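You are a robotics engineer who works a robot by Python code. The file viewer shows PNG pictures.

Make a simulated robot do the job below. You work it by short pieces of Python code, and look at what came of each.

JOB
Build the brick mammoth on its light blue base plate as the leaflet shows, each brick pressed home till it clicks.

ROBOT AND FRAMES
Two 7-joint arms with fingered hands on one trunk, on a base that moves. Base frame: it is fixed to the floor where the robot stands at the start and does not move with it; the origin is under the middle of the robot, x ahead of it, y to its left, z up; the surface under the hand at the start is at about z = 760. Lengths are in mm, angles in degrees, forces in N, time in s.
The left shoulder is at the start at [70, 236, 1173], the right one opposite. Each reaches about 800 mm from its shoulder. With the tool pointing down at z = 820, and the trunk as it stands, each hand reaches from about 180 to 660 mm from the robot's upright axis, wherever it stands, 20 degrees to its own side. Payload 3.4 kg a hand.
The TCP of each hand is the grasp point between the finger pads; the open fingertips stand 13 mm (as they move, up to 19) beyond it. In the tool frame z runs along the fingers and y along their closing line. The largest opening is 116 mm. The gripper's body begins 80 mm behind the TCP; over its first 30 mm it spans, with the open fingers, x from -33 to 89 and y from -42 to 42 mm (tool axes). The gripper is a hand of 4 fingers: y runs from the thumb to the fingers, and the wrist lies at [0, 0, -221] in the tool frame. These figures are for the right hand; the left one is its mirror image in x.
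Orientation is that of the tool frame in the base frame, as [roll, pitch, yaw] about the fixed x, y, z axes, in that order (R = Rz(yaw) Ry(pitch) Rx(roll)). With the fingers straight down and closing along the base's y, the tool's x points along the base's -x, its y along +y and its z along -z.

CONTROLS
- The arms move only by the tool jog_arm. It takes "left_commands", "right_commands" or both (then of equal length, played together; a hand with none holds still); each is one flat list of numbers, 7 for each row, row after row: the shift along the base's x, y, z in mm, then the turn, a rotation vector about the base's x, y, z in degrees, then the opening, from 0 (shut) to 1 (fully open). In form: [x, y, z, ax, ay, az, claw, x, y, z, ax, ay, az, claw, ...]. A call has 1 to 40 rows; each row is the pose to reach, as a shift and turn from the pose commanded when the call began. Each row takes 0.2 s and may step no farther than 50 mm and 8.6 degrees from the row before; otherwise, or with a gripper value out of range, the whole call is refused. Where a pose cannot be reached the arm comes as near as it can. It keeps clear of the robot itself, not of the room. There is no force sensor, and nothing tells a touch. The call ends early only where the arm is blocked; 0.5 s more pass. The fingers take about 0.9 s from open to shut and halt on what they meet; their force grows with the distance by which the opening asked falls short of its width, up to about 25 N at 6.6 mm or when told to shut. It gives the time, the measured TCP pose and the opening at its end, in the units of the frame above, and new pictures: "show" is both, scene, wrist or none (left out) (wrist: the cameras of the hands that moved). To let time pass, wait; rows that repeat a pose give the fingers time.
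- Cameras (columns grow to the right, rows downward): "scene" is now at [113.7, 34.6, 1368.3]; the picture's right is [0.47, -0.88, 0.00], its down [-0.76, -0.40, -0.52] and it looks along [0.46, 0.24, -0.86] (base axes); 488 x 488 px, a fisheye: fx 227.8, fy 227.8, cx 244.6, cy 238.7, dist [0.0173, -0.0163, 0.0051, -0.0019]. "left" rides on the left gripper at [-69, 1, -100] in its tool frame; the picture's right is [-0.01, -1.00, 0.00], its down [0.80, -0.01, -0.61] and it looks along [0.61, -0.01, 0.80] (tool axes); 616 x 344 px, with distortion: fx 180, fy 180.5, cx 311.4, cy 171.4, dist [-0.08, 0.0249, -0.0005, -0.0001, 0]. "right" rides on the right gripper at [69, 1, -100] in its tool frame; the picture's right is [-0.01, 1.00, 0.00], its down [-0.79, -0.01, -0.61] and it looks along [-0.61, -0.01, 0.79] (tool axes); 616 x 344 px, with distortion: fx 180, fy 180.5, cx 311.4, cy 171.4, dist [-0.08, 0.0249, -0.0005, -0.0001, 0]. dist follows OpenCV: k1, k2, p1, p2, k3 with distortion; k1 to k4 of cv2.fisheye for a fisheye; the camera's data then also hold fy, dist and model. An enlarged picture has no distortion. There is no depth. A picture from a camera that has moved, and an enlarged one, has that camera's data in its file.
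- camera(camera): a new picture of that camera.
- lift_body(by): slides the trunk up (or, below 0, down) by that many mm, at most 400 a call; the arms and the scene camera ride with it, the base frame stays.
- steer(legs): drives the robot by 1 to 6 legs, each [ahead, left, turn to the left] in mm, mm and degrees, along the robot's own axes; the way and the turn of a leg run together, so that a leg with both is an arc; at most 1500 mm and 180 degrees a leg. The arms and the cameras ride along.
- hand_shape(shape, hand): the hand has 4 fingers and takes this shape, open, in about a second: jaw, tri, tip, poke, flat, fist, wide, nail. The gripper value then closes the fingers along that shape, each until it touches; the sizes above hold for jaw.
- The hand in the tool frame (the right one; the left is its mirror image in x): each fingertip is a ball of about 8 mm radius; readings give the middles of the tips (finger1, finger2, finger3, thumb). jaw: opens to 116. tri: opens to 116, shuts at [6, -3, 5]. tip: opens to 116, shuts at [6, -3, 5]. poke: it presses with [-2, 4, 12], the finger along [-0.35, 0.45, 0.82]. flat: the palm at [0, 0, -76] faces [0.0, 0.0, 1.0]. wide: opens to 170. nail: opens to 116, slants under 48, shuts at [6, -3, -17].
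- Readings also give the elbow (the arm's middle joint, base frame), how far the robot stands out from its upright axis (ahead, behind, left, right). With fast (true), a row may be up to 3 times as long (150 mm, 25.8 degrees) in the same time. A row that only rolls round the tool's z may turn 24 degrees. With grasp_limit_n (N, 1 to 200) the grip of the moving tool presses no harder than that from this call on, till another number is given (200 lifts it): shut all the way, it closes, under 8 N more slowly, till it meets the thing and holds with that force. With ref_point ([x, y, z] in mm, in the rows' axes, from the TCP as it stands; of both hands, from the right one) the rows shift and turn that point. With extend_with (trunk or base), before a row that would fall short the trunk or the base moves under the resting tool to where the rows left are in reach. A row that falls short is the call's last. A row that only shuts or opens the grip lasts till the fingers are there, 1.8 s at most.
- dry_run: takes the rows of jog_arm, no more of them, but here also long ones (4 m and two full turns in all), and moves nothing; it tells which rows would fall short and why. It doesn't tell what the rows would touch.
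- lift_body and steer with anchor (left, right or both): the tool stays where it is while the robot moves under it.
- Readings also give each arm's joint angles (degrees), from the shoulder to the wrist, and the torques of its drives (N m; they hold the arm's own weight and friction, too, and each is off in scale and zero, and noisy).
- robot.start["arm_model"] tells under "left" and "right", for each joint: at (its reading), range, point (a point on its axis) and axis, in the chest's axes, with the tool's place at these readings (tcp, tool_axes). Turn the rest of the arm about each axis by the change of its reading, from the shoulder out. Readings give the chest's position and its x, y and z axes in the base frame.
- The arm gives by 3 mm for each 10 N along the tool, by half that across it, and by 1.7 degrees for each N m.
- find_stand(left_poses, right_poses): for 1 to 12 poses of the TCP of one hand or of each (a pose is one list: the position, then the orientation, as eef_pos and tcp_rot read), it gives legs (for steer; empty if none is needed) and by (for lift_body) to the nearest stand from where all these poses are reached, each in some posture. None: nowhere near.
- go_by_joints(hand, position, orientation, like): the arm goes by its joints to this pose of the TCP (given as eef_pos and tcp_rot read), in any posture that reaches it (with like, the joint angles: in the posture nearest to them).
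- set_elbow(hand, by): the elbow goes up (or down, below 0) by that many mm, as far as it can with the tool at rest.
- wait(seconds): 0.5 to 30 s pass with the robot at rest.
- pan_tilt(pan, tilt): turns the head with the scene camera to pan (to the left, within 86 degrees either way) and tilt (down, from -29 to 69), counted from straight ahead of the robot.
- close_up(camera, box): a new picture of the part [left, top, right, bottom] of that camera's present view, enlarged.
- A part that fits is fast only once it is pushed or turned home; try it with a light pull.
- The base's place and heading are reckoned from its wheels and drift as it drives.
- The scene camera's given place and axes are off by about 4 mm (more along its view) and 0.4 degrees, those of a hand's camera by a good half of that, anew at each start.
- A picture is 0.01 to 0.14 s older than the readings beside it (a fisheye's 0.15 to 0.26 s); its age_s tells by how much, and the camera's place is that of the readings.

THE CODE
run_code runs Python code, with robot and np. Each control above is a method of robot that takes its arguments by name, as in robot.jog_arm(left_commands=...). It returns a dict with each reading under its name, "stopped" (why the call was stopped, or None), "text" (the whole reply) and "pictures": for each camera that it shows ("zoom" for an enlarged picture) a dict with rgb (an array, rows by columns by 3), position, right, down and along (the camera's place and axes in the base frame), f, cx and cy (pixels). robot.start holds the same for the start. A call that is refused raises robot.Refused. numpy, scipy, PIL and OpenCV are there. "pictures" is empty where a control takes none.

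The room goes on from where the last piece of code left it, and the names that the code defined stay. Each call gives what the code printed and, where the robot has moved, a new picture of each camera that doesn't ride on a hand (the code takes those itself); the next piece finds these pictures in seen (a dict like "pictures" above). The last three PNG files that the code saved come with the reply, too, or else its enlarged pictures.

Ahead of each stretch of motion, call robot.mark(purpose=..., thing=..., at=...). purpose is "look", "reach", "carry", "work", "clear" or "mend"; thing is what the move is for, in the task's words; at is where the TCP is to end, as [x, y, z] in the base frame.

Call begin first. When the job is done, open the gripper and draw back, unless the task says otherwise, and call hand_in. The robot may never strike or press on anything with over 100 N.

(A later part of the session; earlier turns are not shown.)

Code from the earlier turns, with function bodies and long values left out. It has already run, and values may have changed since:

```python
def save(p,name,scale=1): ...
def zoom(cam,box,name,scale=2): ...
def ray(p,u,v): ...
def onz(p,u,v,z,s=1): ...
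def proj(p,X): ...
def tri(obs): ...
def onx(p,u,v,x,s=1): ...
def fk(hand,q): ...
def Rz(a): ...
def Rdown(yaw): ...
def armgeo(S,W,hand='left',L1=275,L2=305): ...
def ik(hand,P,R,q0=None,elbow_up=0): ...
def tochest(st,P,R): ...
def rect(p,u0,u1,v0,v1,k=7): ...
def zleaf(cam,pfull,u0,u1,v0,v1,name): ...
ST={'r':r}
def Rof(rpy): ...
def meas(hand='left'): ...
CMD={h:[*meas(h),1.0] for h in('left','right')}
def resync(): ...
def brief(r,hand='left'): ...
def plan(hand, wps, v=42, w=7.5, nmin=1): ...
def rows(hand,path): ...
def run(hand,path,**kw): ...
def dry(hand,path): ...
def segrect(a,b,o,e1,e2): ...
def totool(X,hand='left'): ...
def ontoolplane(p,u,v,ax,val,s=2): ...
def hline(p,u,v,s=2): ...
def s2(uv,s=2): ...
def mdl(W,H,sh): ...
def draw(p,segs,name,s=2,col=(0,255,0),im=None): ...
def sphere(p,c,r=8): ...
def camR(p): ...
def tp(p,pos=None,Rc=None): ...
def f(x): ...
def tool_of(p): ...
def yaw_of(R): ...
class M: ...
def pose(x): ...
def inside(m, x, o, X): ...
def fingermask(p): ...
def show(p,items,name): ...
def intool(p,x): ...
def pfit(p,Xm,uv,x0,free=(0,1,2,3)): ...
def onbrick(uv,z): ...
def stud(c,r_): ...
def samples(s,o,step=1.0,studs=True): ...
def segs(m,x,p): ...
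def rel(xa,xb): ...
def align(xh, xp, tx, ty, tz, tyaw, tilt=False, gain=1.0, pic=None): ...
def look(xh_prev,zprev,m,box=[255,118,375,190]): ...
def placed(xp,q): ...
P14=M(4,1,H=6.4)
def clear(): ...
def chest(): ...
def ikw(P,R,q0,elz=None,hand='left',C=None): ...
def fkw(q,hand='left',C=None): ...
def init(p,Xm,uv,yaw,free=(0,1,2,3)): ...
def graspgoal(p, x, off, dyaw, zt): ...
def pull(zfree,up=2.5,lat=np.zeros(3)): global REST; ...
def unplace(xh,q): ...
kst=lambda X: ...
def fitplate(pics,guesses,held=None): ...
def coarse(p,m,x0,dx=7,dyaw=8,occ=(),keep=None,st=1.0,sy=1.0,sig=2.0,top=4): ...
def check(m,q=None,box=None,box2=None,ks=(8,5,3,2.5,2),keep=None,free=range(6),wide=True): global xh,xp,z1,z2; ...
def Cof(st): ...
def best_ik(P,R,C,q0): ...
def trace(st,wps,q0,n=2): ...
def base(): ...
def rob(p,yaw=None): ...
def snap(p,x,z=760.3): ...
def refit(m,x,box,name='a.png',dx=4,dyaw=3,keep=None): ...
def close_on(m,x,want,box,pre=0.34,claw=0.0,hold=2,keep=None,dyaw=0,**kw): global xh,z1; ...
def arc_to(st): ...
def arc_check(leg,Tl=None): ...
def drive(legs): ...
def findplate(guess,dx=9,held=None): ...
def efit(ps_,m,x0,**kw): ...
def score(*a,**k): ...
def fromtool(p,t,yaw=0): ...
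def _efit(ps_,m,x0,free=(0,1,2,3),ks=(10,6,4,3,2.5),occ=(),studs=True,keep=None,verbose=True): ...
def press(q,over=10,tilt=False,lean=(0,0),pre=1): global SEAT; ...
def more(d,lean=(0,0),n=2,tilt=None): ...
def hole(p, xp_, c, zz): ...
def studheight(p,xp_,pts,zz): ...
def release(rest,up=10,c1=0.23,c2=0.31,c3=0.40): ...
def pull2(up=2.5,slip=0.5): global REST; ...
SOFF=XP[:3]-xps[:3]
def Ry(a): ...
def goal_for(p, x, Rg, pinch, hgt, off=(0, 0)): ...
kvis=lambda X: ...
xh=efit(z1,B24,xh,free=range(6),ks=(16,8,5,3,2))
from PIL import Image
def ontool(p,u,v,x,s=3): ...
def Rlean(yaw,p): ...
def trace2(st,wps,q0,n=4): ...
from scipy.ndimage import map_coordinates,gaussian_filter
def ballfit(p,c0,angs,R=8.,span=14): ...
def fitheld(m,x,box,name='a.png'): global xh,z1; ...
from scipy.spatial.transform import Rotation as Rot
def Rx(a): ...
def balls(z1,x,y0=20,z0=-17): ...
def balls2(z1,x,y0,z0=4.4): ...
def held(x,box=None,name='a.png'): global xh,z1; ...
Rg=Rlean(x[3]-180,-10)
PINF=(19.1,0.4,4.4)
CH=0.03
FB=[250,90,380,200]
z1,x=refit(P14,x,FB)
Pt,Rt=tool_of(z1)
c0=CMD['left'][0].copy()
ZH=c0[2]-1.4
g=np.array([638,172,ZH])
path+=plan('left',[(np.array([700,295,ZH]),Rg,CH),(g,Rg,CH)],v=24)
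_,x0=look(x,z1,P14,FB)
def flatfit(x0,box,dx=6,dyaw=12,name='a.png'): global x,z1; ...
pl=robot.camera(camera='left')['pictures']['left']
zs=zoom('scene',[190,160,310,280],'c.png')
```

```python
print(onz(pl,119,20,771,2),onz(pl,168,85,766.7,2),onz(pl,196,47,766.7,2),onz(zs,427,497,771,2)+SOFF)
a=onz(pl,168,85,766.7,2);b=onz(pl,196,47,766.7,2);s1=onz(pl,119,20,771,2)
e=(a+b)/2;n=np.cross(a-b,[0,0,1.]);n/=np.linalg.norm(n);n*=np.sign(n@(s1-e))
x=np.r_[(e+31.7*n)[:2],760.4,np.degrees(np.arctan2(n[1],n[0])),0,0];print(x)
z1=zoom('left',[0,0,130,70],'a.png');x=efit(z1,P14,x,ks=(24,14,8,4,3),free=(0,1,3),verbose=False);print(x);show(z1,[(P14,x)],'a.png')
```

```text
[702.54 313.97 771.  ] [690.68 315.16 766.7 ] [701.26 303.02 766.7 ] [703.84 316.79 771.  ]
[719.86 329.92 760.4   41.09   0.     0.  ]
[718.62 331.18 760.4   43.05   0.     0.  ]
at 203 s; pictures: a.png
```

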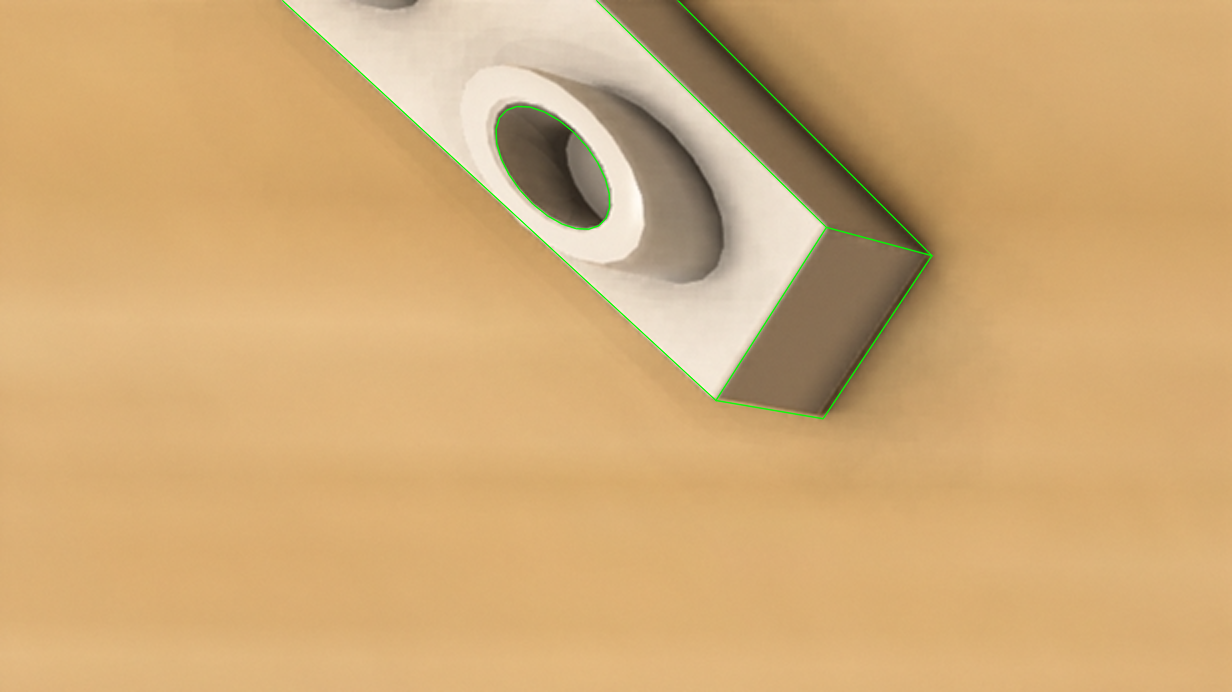

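```python
Rg=Rlean(x[3]-180,0)
g=goal_for(z1,x,Rg,PINF,9.3+5,off=(3.5,0));print(g)
robot.mark(purpose='mend',thing='first white 1x4 plate (tusk): cage it for sliding',at=[float(v) for v in g-[0,0,5]])
c0=CMD['left'][0].copy()
path=plan('left',[(c0*.75+g*.25+[-6,0,20],Rlean(-163,-7),0.12),(g+[-6,-6,16],Rlean(x[3]-181,-.5),0.27),(g,Rg,0.27)],v=34)
dry('left',path);run('left',path,grasp_limit_n=200)
GB=[255,115,375,235]
flatfit(x,GB,dx=6,dyaw=4)
```

```text
[737.43 350.14 779.14]
8 rows: every row is in reach
left fingertips at the last pose, as now bent (base frame): [[745.0, 369.0, 774.0], [716.0, 343.0, 775.0], [730.0, 329.0, 776.0], [757.0, 356.0, 776.0]]
t 204.8 stopped None pos [737.1, 349.3, 781.8] rot [179.9, -0.4, -136.8] w 31.5
 q [61.8, 45.3, -78.5, 77.1, -107.1, 77.1, -15.5] elbow [468.0, 478.6, 1078.7] chest [215.2, 67.9, 1174.9] base [214.8, 65.9, 0.4]
 tq [11.31, 2.15, 4.53, 1.82, -0.12, -0.17, 0.02] tips [[-18.3, 22.9, 4.6], [19.3, 23.4, 5.3], [18.6, -23.1, 4.7], [-18.6, -23.9, 4.0]]
[718.83 331.65 758.97  42.76   0.     0.  ] [0.97 0.97 0.97 0.97]
far pair in part [ 4.12 -0.55 16.21] near [42.31 -0.36 16.05]
at 205 s; pictures: scene, a.png
```

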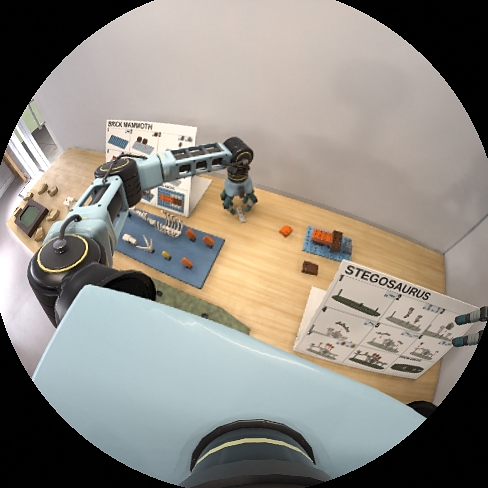

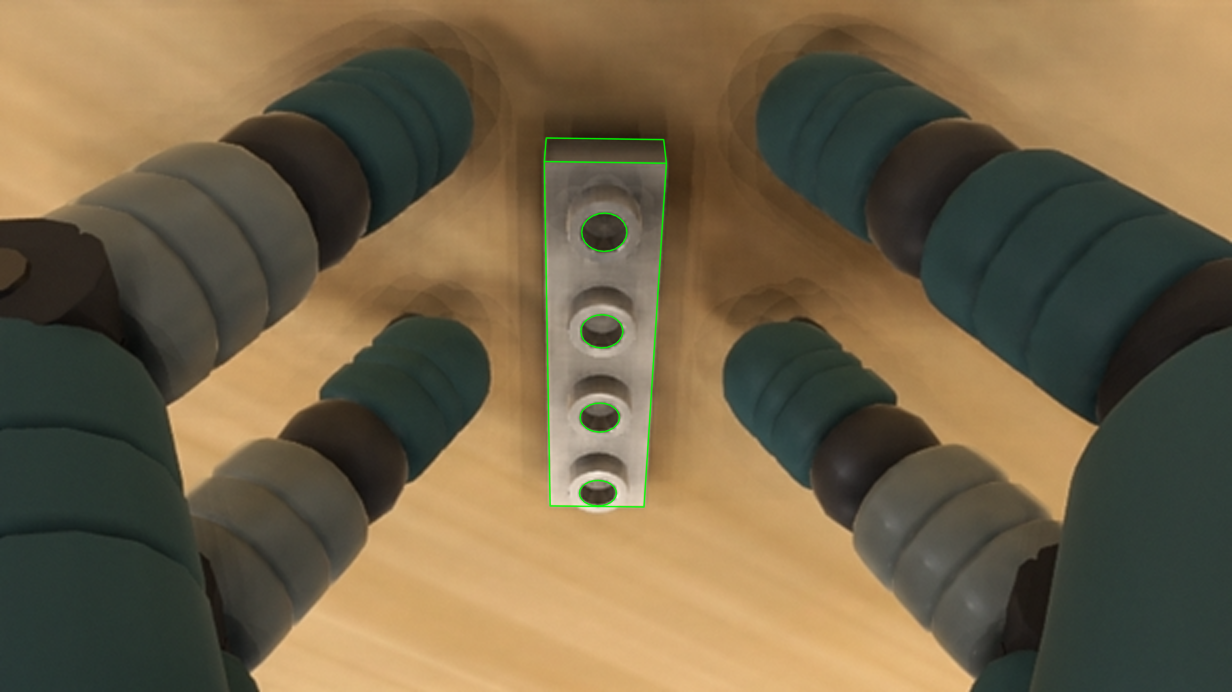

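```python
g=CMD['left'][0]+Rz(x[3])@np.array([-0.6,0.5,-6.2])
run('left',[(g+[0,0,2.5],Rg,0.2),(g,Rg,0.18),(g,Rg,0.),(g,Rg,0.)],grasp_limit_n=2)
flatfit(x,GB,dx=4,dyaw=4)
```

```text
t 207.1 stopped None pos [736.9, 349.0, 774.9] rot [-180.0, -0.1, -136.8] w 2.3
 q [61.3, 45.0, -78.7, 76.5, -107.4, 76.3, -15.6] elbow [472.4, 478.4, 1078.3] chest [214.8, 67.8, 1175.0] base [214.8, 65.9, 0.4]
 tq [11.3, 1.59, 3.72, 1.33, -0.06, 0.0, -0.03] tips [[-19.2, 5.7, 4.4], [18.8, 12.2, 4.8], [18.7, -12.9, 5.8], [-18.7, -7.2, 4.9]]
[721.25 330.62 760.64  42.72   0.     0.  ] [0.99 0.99 0.99 0.99]
far pair in part [3.4  0.44 9.31] near [41.6   0.68  9.16]
at 207 s; pictures: scene, a.png
```

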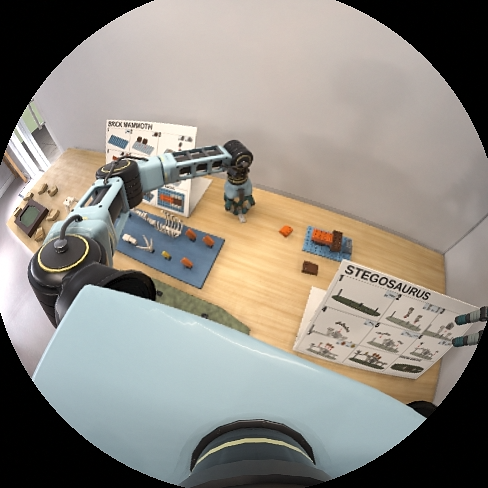

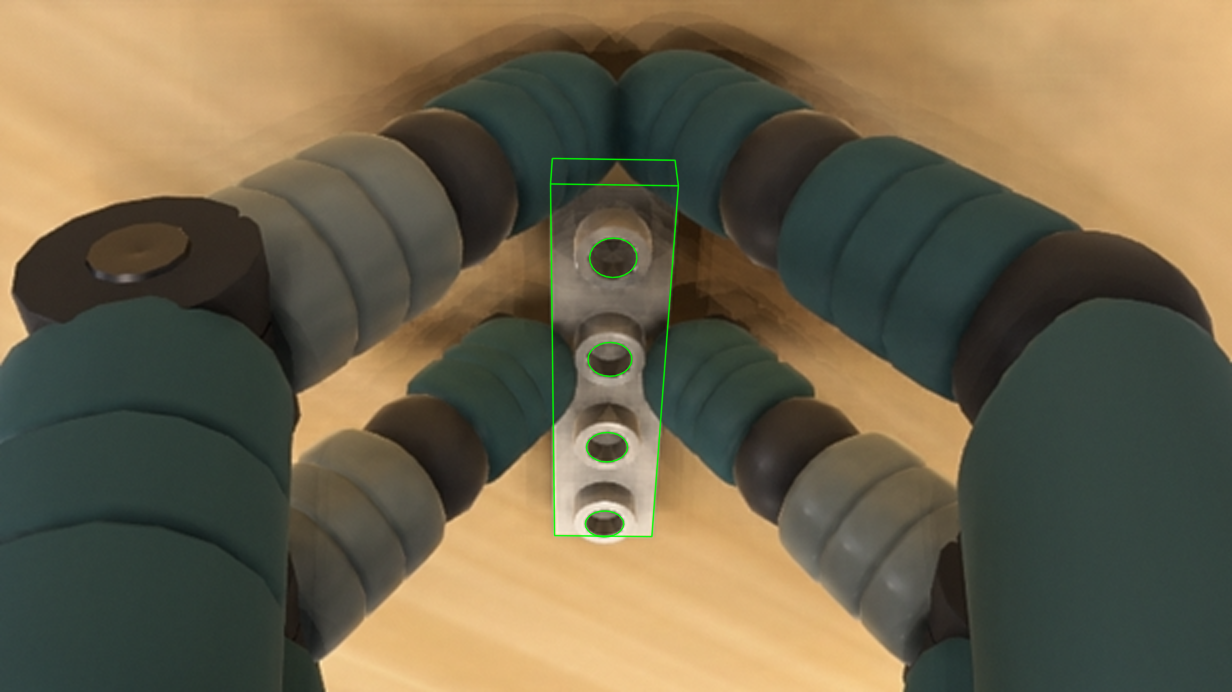

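```python
c0=CMD['left'][0].copy();ZH=c0[2]-0.8
g=np.array([560,122,ZH])
robot.mark(purpose='carry',thing='first white 1x4 plate (tusk): slide it toward the table edge',at=[float(v) for v in g])
path=plan('left',[(np.array([690,297,ZH]),Rlean(-133,0),0.),(np.array([630,205,ZH]),Rlean(-135,0),0.),(np.array([592,148,ZH]),Rlean(-150,0),0.),(g,Rlean(-168,0),0.)],v=22)
dry('left',path);run('left',path);clear();Rg=CMD['left'][1]
_,x0=look(x,z1,P14,GB);x0[2]=760.4
flatfit(x0,GB,dx=6,dyaw=10)
pl=robot.camera(camera='left')['pictures']['left'];Image.fromarray(pl['rgb']).resize((1232,688),Image.LANCZOS).save('l.png')
```

```text
14 rows: every row is in reach
left fingertips at the last pose, as now bent (base frame): [[577.0, 131.0, 768.0], [539.0, 129.0, 768.0], [544.0, 104.0, 768.0], [580.0, 118.0, 768.0]]
t 210.5 stopped None pos [560.0, 121.0, 776.3] rot [179.9, -0.3, -168.0] w 1.7
 q [59.2, 29.8, -92.1, 110.6, -121.1, 83.6, 4.8] elbow [497.2, 415.1, 1046.3] chest [215.6, 65.9, 1173.9] base [214.8, 65.9, 0.4]
 tq [7.92, -1.35, 2.56, 2.68, 0.17, -0.28, -0.04] tips [[-19.2, 5.7, 4.4], [18.8, 12.2, 4.8], [18.7, -12.3, 4.5], [-18.7, -7.2, 4.9]]
 clearance (axis) steg fore 101 upper 379 hand 101 | mam fore 247 upper 247 hand 373
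[537.28 114.   760.67  16.38   0.     0.  ] [0.95 0.95 0.95 0.95]
far pair in part [1.82 0.1  9.15] near [39.91 -2.87  9.02]
at 211 s; pictures: scene, a.png, l.png
```

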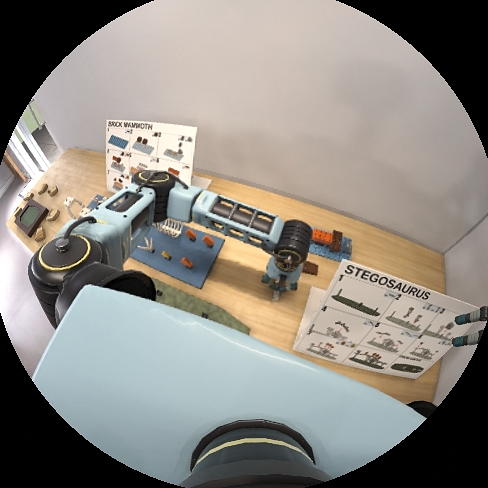

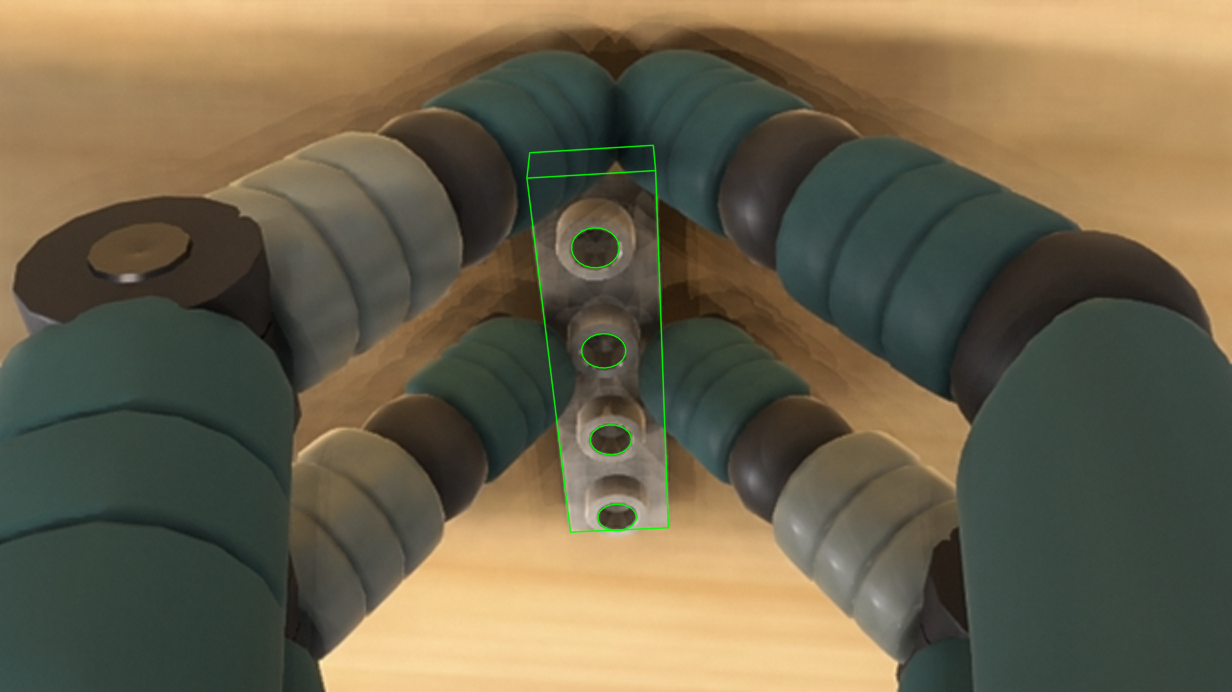

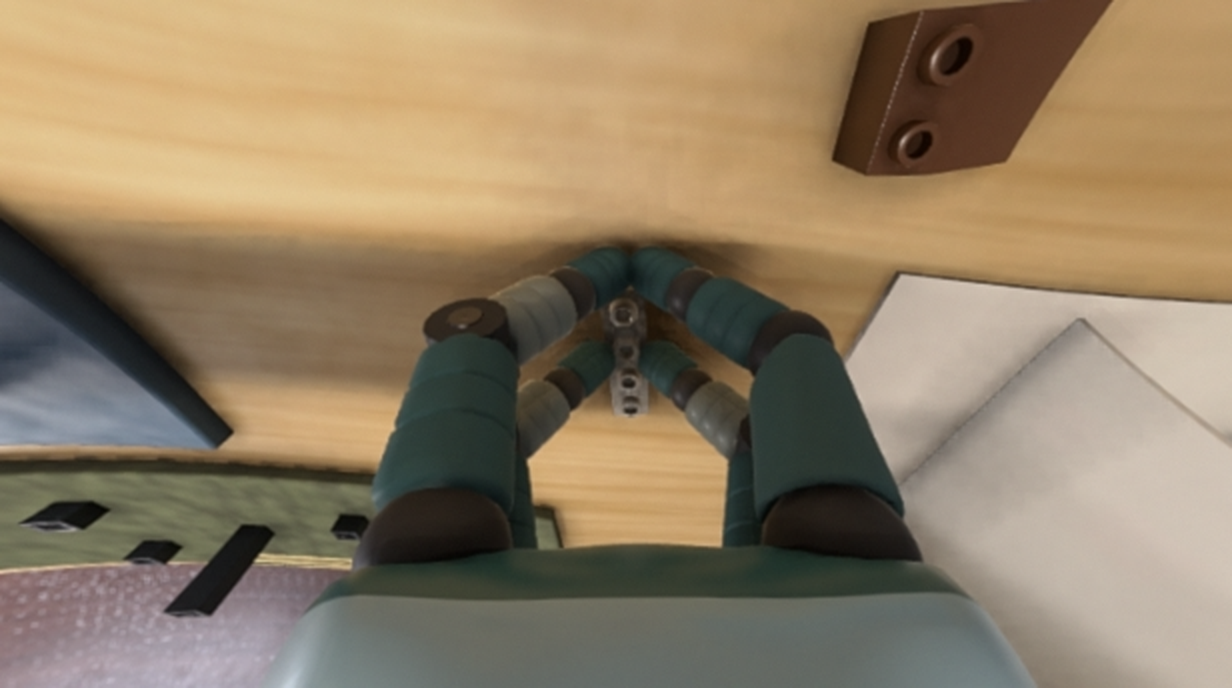

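```python
print('green tip',onz(pl,555,507,760.5,2),onz(pl,563,547,760.5,2),'steg foot',onz(pl,899,272,761,2),onz(pl,848,357,761,2),'post foot',onz(pl,255,527,768,2))
print(ST['r']['stands out'],ST['r']['right_elbow'],base())
leg=[-215,-43,0];arc_check(leg)
```

```text
green tip [403.56 130.36 760.5 ] [344.74 118.84 760.5 ] steg foot [593.97  26.7  761.  ] [554.51  22.04 761.  ] post foot [334.59 331.4  768.  ]
[443.0, 263.0, 403.0, 579.0] [273.4, -444.8, 1191.4] [214.8  65.9   0.4]
min: column, hand-mam, cam-mam, hand-steg, cam-steg, right-steg, relbow-wall [ 97. 373. 357.  83.  88. 135. 116.]
at 211 s; pictures: none, as the robot has not moved
```

```python
robot.mark(purpose='carry',thing='first white 1x4 plate (tusk): slide it toward the table edge',at=[345,78,775])
zc=CMD['left'][0][2];pm=meas()[0].copy();cb=CMD['left'][0].copy()
drive([[-215,-41.5,0]]);CMD['left'][0][2]=zc
_,x0=look(x,z1,P14,GB);x0[2]=760.4
flatfit(x0,GB,dx=6,dyaw=10)
pl=robot.camera(camera='left')['pictures']['left'];Image.fromarray(pl['rgb']).resize((1232,688),Image.LANCZOS).save('l.png')
```

```text
t 212.8 stopped None pos [343.3, 74.3, 774.8] rot [179.9, -0.3, -168.4] w 1.7
 q [59.2, 29.7, -92.0, 110.5, -120.9, 83.6, 4.6] elbow [283.1, 369.8, 1042.4] chest [-1.2, 23.1, 1175.8] base [-5.8, 22.4, -0.0]
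 tq [8.61, -0.06, 2.8, 1.87, -0.42, -0.06, 0.0] tips [[-19.2, 5.7, 4.4], [18.8, 12.2, 4.8], [18.7, -12.3, 4.5], [-18.7, -7.2, 4.9]]
[321.57  68.34 760.96  13.38   0.     0.  ] [0.99 0.99 0.99 0.99]
far pair in part [2.66 0.   9.08] near [40.84 -1.18  8.85]
at 213 s; pictures: scene, a.png, l.png
```

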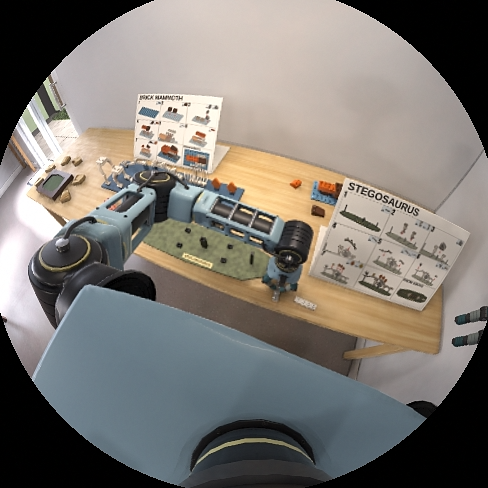

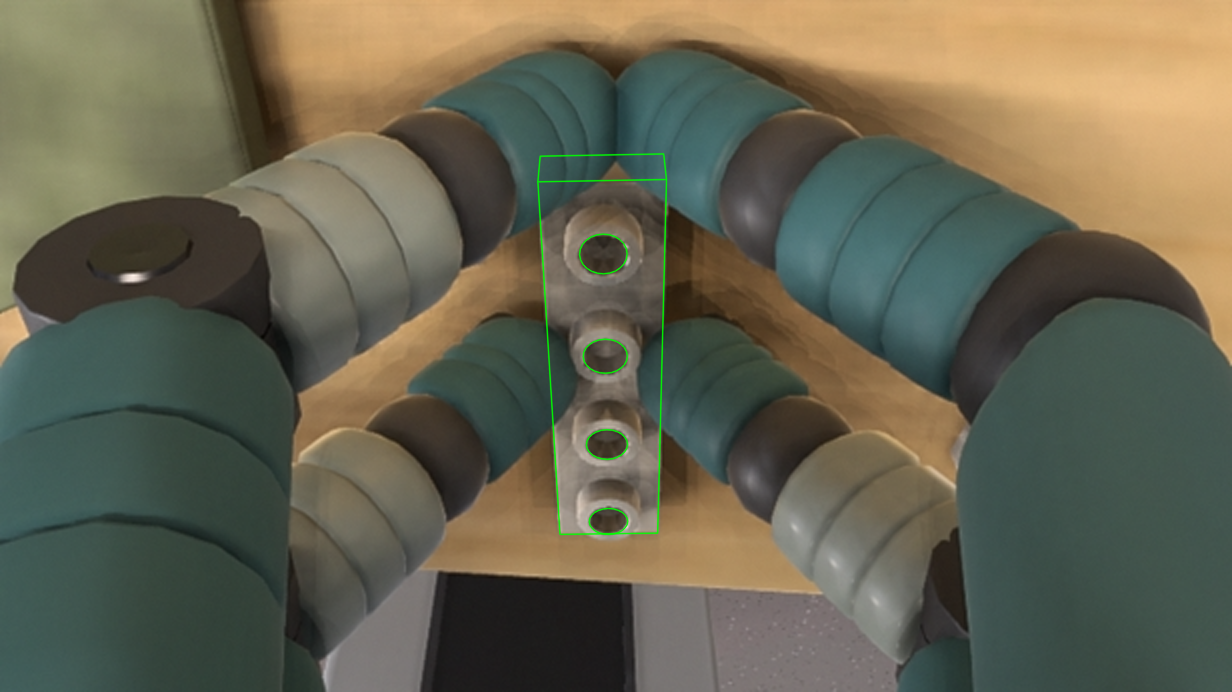

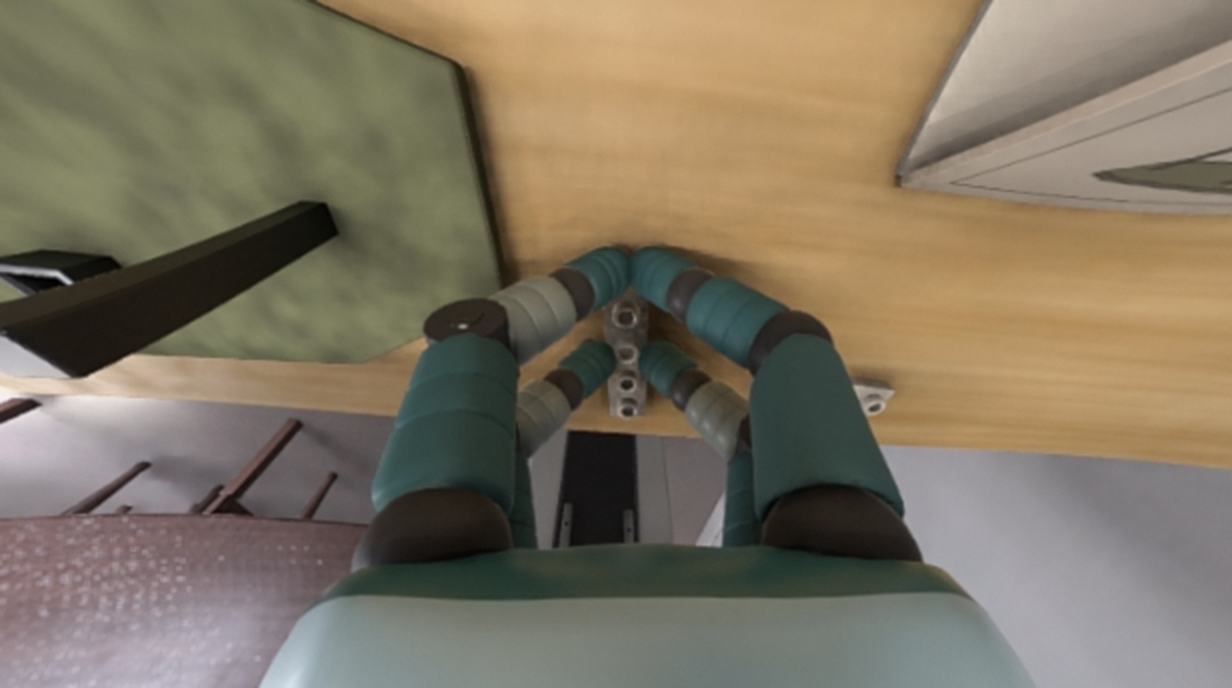

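```python
def edgefit(p,zt,guess,ss):
    # guess: (point, normal pointing into the table); sample along the edge at offsets ss
    P0,n=guess;t=np.array([-n[1],n[0],0.]);im=p['rgb'].astype(float);w=gaussian_filter((im[...,0]-im[...,2])/(im.sum(2)+30),.7);mk=fingermask(p);pts=[]
    for s in ss:
        d=np.arange(-7,7,.05);X=P0+t*s+d[:,None]*n;X[:,2]=zt;uv=proj(p,X)
        if uv.min()<1 or uv[:,0].max()>w.shape[1]-2 or uv[:,1].max()>w.shape[0]-2: continue
        v=map_coordinates(w,[uv[:,1],uv[:,0]],order=1);gr=np.gradient(v);k=np.argmax(gr)
        if mk[int(uv[k,1]),int(uv[k,0])] or v[min(k+25,len(v)-1)]<.1 or v[max(k-25,0)]>.06: continue
        pts.append((s,d[k]))
    pts=np.array(pts);return pts
EN=np.array([np.cos(np.radians(7)),np.sin(np.radians(7)),0]);E0=np.array([267.5,60,x[2]])
print(onz(z1,440,571,x[2],2),onz(z1,810,592,x[2],2),onz(pl,100,399,x[2],2),onz(pl,1200,464,x[2],2))
print(edgefit(z1,x[2],(E0,EN),np.arange(-30,31,3)).T)
zs=zoom('scene',[255,265,335,345],'c.png')
```

```text
[267.82  85.61 760.96] [275.93  21.18 760.96] [239.09 310.33 760.96] [ 310.7  -262.87  760.96]
[[-27.   -24.   -21.   -18.   -15.   -12.    -9.    -6.    -3.     0.     3.     6.     9.    12.    15.    18.    21.    24.    27.  ]
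 [  3.9    3.8    3.5    3.25   3.4    3.65   3.5    2.15   2.25   2.55   2.8    2.55   2.8    2.55   2.4    2.55   2.8    2.55   3.85]]
at 213 s; pictures: c.png
```

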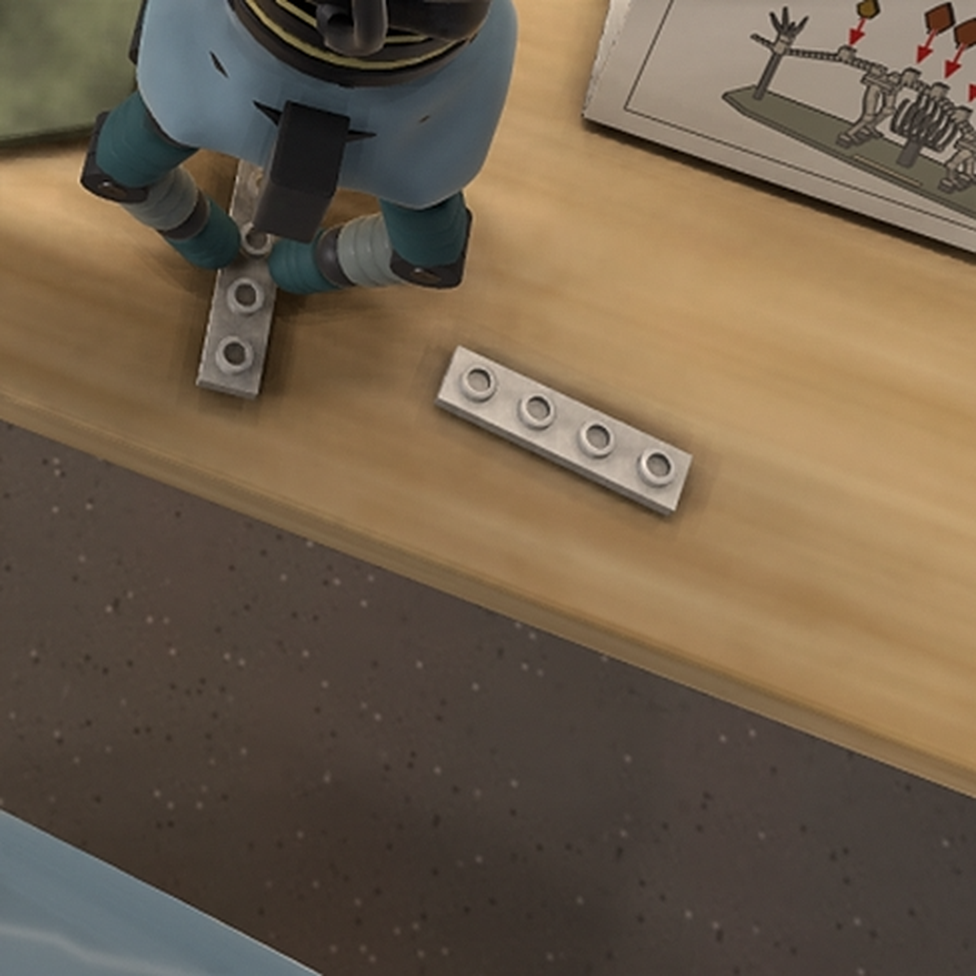

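```python
ES=E0+3*EN
s=(x[:3]-ES)@EN;print('middle inside by',s)
Pt,Rt=tool_of(z1);c0=CMD['left'][0].copy()
dyaw=7.3-x[3]-1.0;D=Rz(dyaw)
newP=x[:3]-EN*(s-7.5)+D@(Pt-x[:3])
g=c0+newP-Pt;g[2]=c0[2];Rg=D@CMD['left'][1]
robot.mark(purpose='carry',thing='first white 1x4 plate (tusk): slide its end over the table edge',at=[float(v) for v in g])
path=plan('left',[(g,Rg,0.)],v=13);dry('left',path);run('left',path)
_,x0=look(x,z1,P14,GB);x0[2]=760.9
flatfit(x0,GB,dx=5,dyaw=8)
e=edgefit(z1,x[2],(ES,EN),np.arange(-40,41,3));print(e.T)
```

```text
middle inside by 51.68794952422071
5 rows: every row is in reach
left fingertips at the last pose, as now bent (base frame): [[318.0, 74.0, 771.0], [280.0, 77.0, 770.0], [282.0, 53.0, 770.0], [319.0, 61.0, 770.0]]
t 214.3 stopped None pos [300.0, 66.6, 776.4] rot [179.8, -0.7, -175.4] w 0.9
 q [58.3, 29.2, -95.1, 117.1, -123.6, 85.2, 5.3] elbow [282.1, 369.4, 1040.6] chest [-1.0, 23.0, 1175.8] base [-5.9, 22.3, -0.0]
 tq [8.58, -1.44, 2.88, 3.35, 0.13, 0.01, -0.04] tips [[-19.2, 5.7, 4.4], [18.7, 11.1, 3.7], [19.2, -10.9, 5.0], [-18.7, -7.2, 4.9]]
[278.75  62.   760.23   6.9    0.     0.  ] [0.99 0.99 0.99 0.99]
far pair in part [ 1.62  0.16 10.4 ] near [39.79 -1.44 10.  ]
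[[-40.   -37.   -34.   -31.    32.    35.    38.  ]
 [ -1.25  -0.9   -1.05  -0.7   -0.4   -0.35  -0.25]]
at 214 s; pictures: scene, a.png
```

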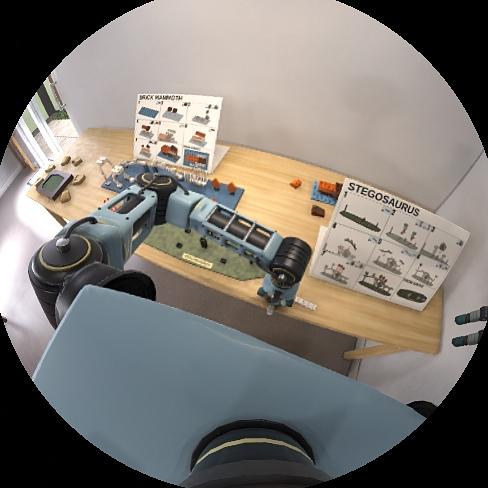

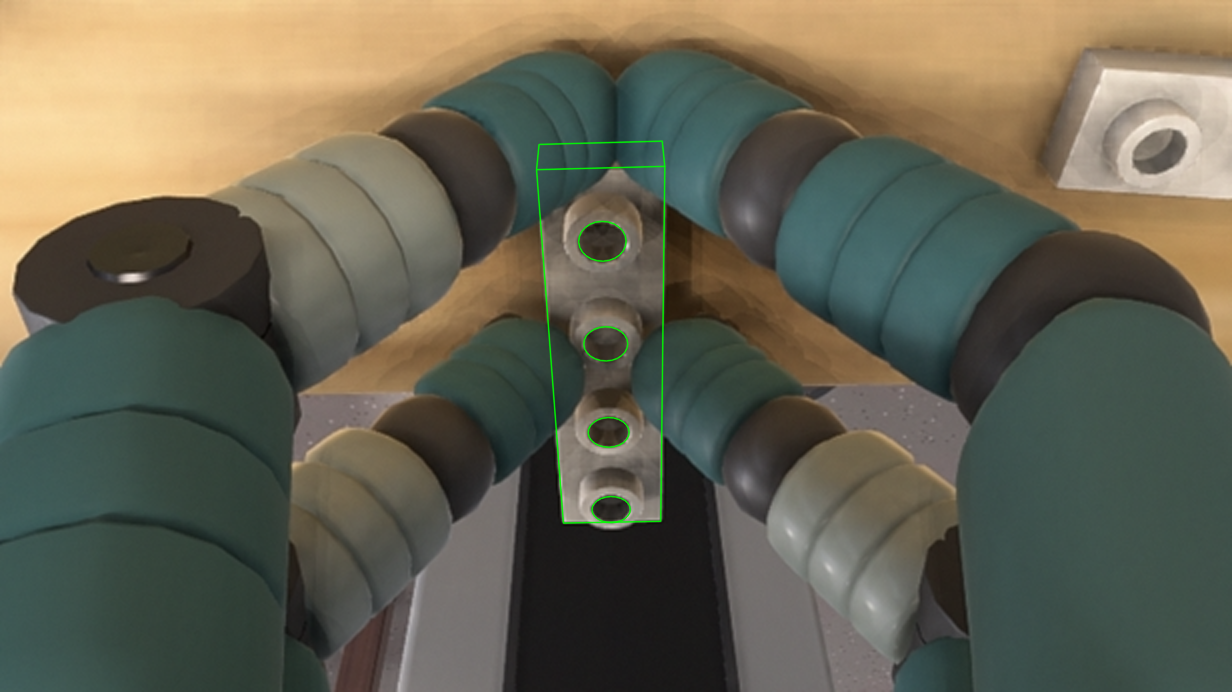

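```python
ES=ES-0.7*EN
Pt,Rt=tool_of(z1);c0=CMD['left'][0].copy();R0=CMD['left'][1]
x1=x.copy();x1[:3]-=2.5*EN
Rg=Rlean(yaw_of(R0)+((x[3]+180-yaw_of(Rt)+180)%360-180),-20.5)
g=goal_for(z1,x1,Rg,PINF,10.3,off=(-8.5,0));print(g)
robot.mark(purpose='reach',thing='first white 1x4 plate (tusk): grip its overhanging sides',at=[float(v) for v in g])
c1=c0-2.5*EN
path=[(c1,R0,0.),(c1,R0,0.25)]
Pf=c1+R0@np.array(PINF);Pg=g+Rg@np.array(PINF)
from scipy.spatial.transform import Slerp
sl=Slerp([0,1],Rot.from_matrix([R0,Rg]))
for t in(.25,.55,.85,1):
    Rr=sl(t).as_matrix();path.append((Pf+(Pg-Pf)*t+[0,0,2*np.sin(np.pi*t)]-Rr@np.array(PINF),Rr,0.25))
dry('left',path);run('left',path);clear()
HB=[250,85,380,215]
flatfit(x1,HB,dx=5,dyaw=5)
print('inside',(x[:3]-ES)@EN,edgefit(z1,x[2],(ES,EN),np.arange(-50,51,3)).T)
```

```text
[284.43  65.05 778.66]
6 rows: every row is in reach
left fingertips at the last pose, as now bent (base frame): [[303.0, 74.0, 784.0], [267.0, 74.0, 771.0], [270.0, 53.0, 770.0], [304.0, 61.0, 783.0]]
t 216.6 stopped None pos [284.5, 65.7, 781.3] rot [180.0, 19.8, -173.3] w 29.4
 q [56.9, 25.2, -105.7, 127.3, -150.0, 94.9, 24.4] elbow [281.0, 351.0, 1027.6] chest [-1.1, 22.9, 1175.8] base [-5.9, 22.4, -0.0]
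 tq [7.07, -0.98, 2.91, 3.72, -0.33, 0.04, 0.05] tips [[-18.8, 22.2, 3.8], [18.7, 23.4, 4.2], [19.0, -22.5, 5.0], [-19.3, -23.0, 4.9]]
 clearance (axis) steg fore 288 upper 411 hand 141 | mam fore 448 upper 448 hand 545
[275.74  62.42 760.37   6.79   0.     0.  ] [1. 1. 1. 1.]
far pair in part [-8.96 -0.88  9.65] near [26.95 -0.88 22.66]
inside 6.169109522230545 [[-50.   -47.   -44.   -41.   -38.   -14.   -11.    -8.    10.    13.    37.    40.    43.    46.    49.  ]
 [ -2.1   -2.6   -2.1   -2.1   -2.15  -2.25  -1.9   -1.25  -2.    -2.    -1.75  -1.8   -1.8   -1.45  -1.5 ]]
at 217 s; pictures: scene, a.png
```

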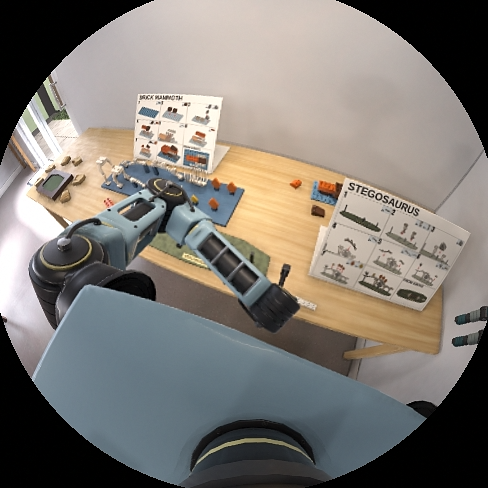

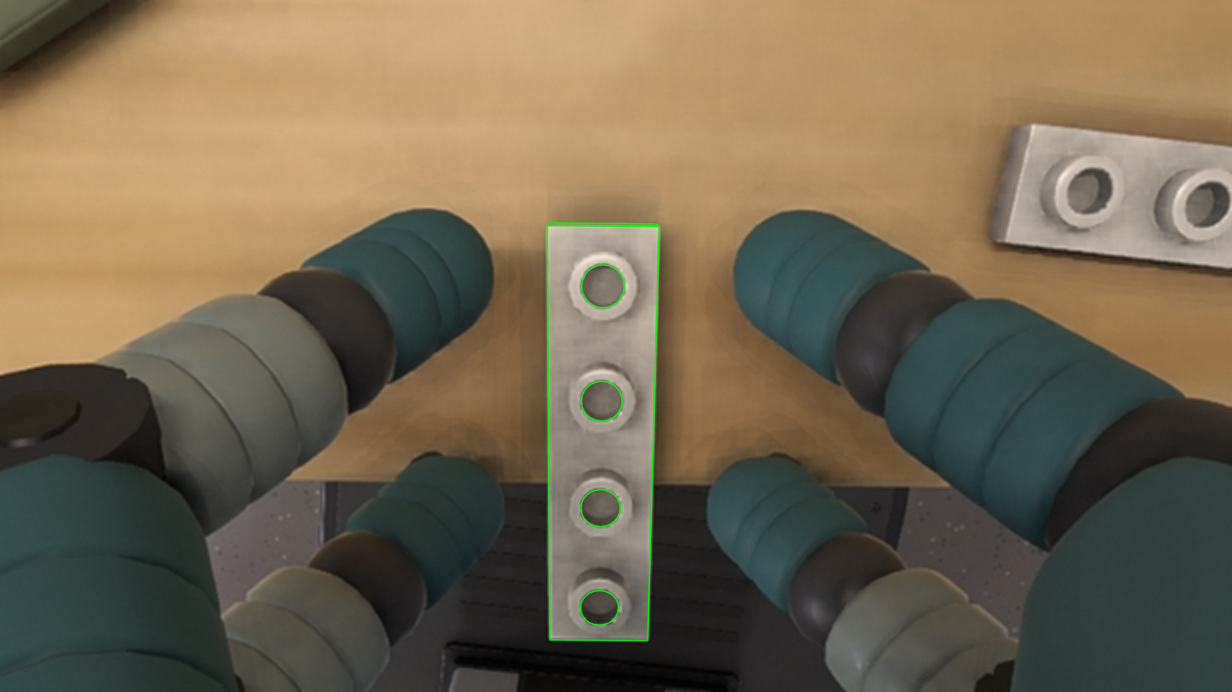

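```python
ES=ES-2.0*EN
c0=CMD['left'][0].copy();Rg=CMD['left'][1]
g=c0+Rz(x[3])@np.array([0.3,0.7,-0.8])
run('left',[(g,Rg,0.17),(g,Rg,0.),(g,Rg,0.),(g,Rg,0.)],grasp_limit_n=4)
def heldB(x0,box=None,name='a.png'):
    global z1,xh
    z=zoom('left',box or HB,name)
    c=[efit(z,P14,a,free=range(6),ks=k,verbose=False) for a in [x0]+coarse(z,P14,x0,dx=4,dyaw=5,st=.7,sig=3,top=2) for k in((24,14,8,4,3,2),(10,6,4,3,2))]
    sc=[score(z,P14,a) for a in c];xh=c[int(np.argmax(sc))];z1=z
    print('part',xh,np.array(sc));intool(z,xh);show(z,[(P14,xh)],name)
    Pt,Rt=tool_of(z);t,R=pose(xh);print(' far pair in part',(Pt+Rt@np.array(PINF)-t)@R,'near',(Pt+Rt@np.array([-19.1,.4,4.4])-t)@R)
heldB(x);print('inside',(xh[:3]-ES)@EN)
```

```text
t 218.6 stopped None pos [282.8, 65.3, 781.7] rot [-179.9, 19.8, -173.3] w 1.1
 q [56.9, 25.4, -105.7, 127.6, -150.1, 94.8, 24.4] elbow [280.7, 352.9, 1026.2] chest [-1.2, 23.0, 1175.9] base [-5.9, 22.4, -0.0]
 tq [7.31, -0.9, 2.67, 3.49, -0.13, -0.1, 0.0] tips [[-18.5, 8.3, 4.5], [19.2, 11.1, 3.7], [19.0, -10.2, 3.5], [-19.2, -3.5, 3.9]]
part [275.84  63.51 762.24   5.52  -0.41  -1.38] [0.98 0.97 0.97 0.97 0.97 0.97]
 in tool [12.43  1.49 15.07] rel yaw/tilt [178.85 -18.42   0.27]
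 far pair in part [-9.68 -1.34  8.01] near [26.56 -0.61 20.08]
inside 8.401945173831368
at 219 s; pictures: scene, a.png
```

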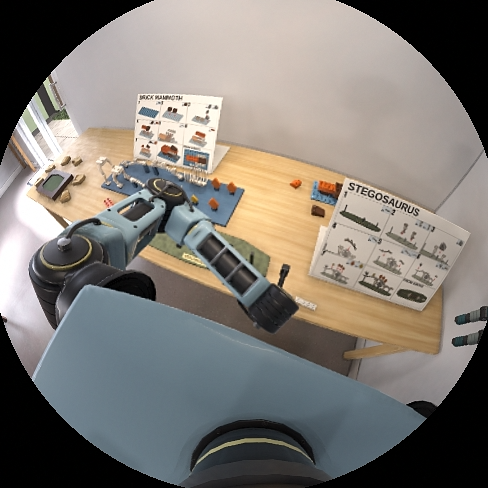

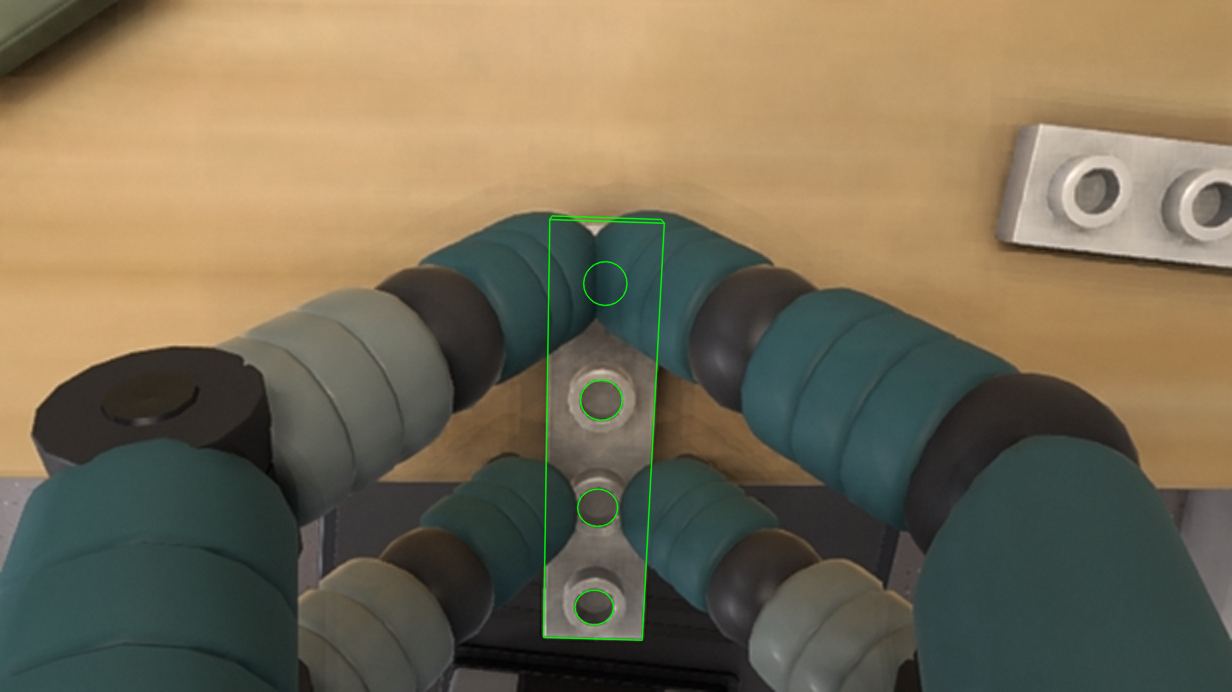

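```python
c0=CMD['left'][0].copy();GE=c0.copy()
robot.mark(purpose='reach',thing='first white 1x4 plate (tusk): tips down onto its sides',at=[float(v) for v in c0-5.5*EN-[0,0,7]])
run('left',[(c0-o*EN-[0,0,d],Rg,0.) for o,d in((2.5,.3),(5,1),(5.5,3),(5.5,5),(5.5,7))],grasp_limit_n=1.5)
x0=xh.copy();x0[:3]=x[:3]-5.5*EN;x0[4:]=0
heldB(x0);e=edgefit(z1,760.4,(ES,EN),np.arange(-52,53,2));print('inside',(xh[:3]-ES)@EN,np.median(e[:,1]))
```

```text
t 220.0 stopped None pos [278.4, 64.4, 779.0] rot [-179.8, 19.9, -173.2] w 0.9
 q [59.0, 24.3, -108.6, 127.5, -149.5, 93.7, 27.1] elbow [286.0, 345.8, 1032.3] chest [-2.5, 22.7, 1175.1] base [-5.8, 22.3, -0.0]
 tq [3.71, -0.7, -0.55, 1.64, 0.95, -0.78, -0.03] tips [[-18.7, 8.6, 5.3], [19.2, 15.0, 4.9], [18.6, -10.6, 4.7], [-19.2, -3.5, 3.9]]
part [274.64  63.8  761.1    5.77   0.35  -5.49] [0.73 0.65 0.89 0.89 0.89 0.89]
 in tool [ 7.7   2.05 14.42] rel yaw/tilt [178.98 -14.38  -0.44]
 far pair in part [-13.5   -1.82   6.89] near [23.5  -1.16 16.37]
inside 7.253309357019311 -0.15000000000002434
at 220 s; pictures: scene, a.png
```

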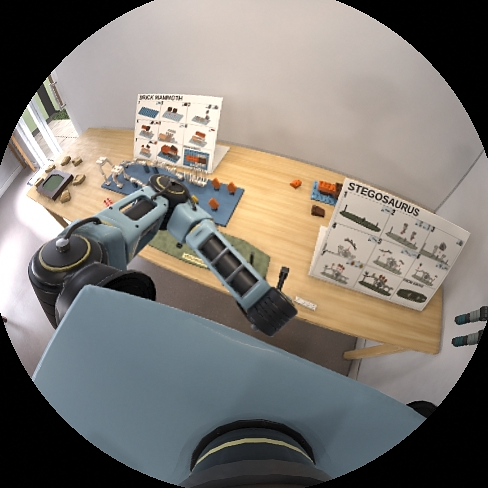

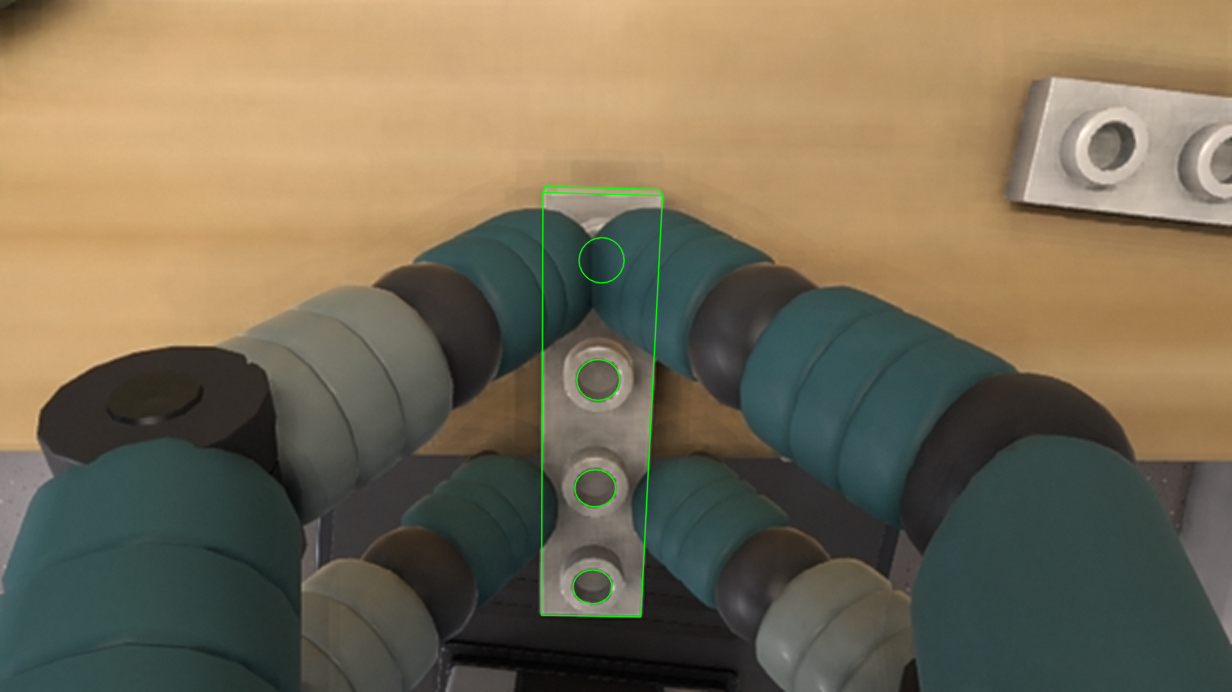

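```python
robot.mark(purpose='mend',thing='first white 1x4 plate (tusk): push it a little farther over the edge',at=[298,66,775])
c0=CMD['left'][0].copy();R0=CMD['left'][1]
x=xh.copy();x[2]=760.4;x[4:]=0
c1=GE-5*EN+[0,0,0.5]
run('left',[(c0+[0,0,4.5],R0,0.25),(c1,R0,0.25)],grasp_limit_n=200)
flatfit(x,HB,dx=5,dyaw=6);e=edgefit(z1,x[2],(ES,EN),np.arange(-52,53,2));print('inside',(x[:3]-ES)@EN-np.median(e[:,1]))
```

```text
t 220.9 stopped None pos [280.8, 64.9, 781.0] rot [-179.9, 19.9, -173.2] w 29.6
 q [59.2, 24.3, -108.3, 127.8, -149.0, 94.1, 27.0] elbow [288.4, 346.1, 1034.9] chest [-1.6, 21.3, 1175.8] base [-5.9, 22.3, -0.0]
 tq [7.42, -2.05, 3.11, 3.69, -0.33, 0.11, 0.06] tips [[-19.5, 22.4, 4.1], [19.0, 22.7, 5.3], [18.5, -24.0, 5.6], [-19.0, -23.4, 4.4]]
[275.4   63.27 761.57   5.72   0.     0.  ] [1. 1. 1. 1.]
far pair in part [-13.2   -1.5    8.37] near [22.72 -0.83 21.36]
inside 7.685897183674483
at 221 s; pictures: scene, a.png
```

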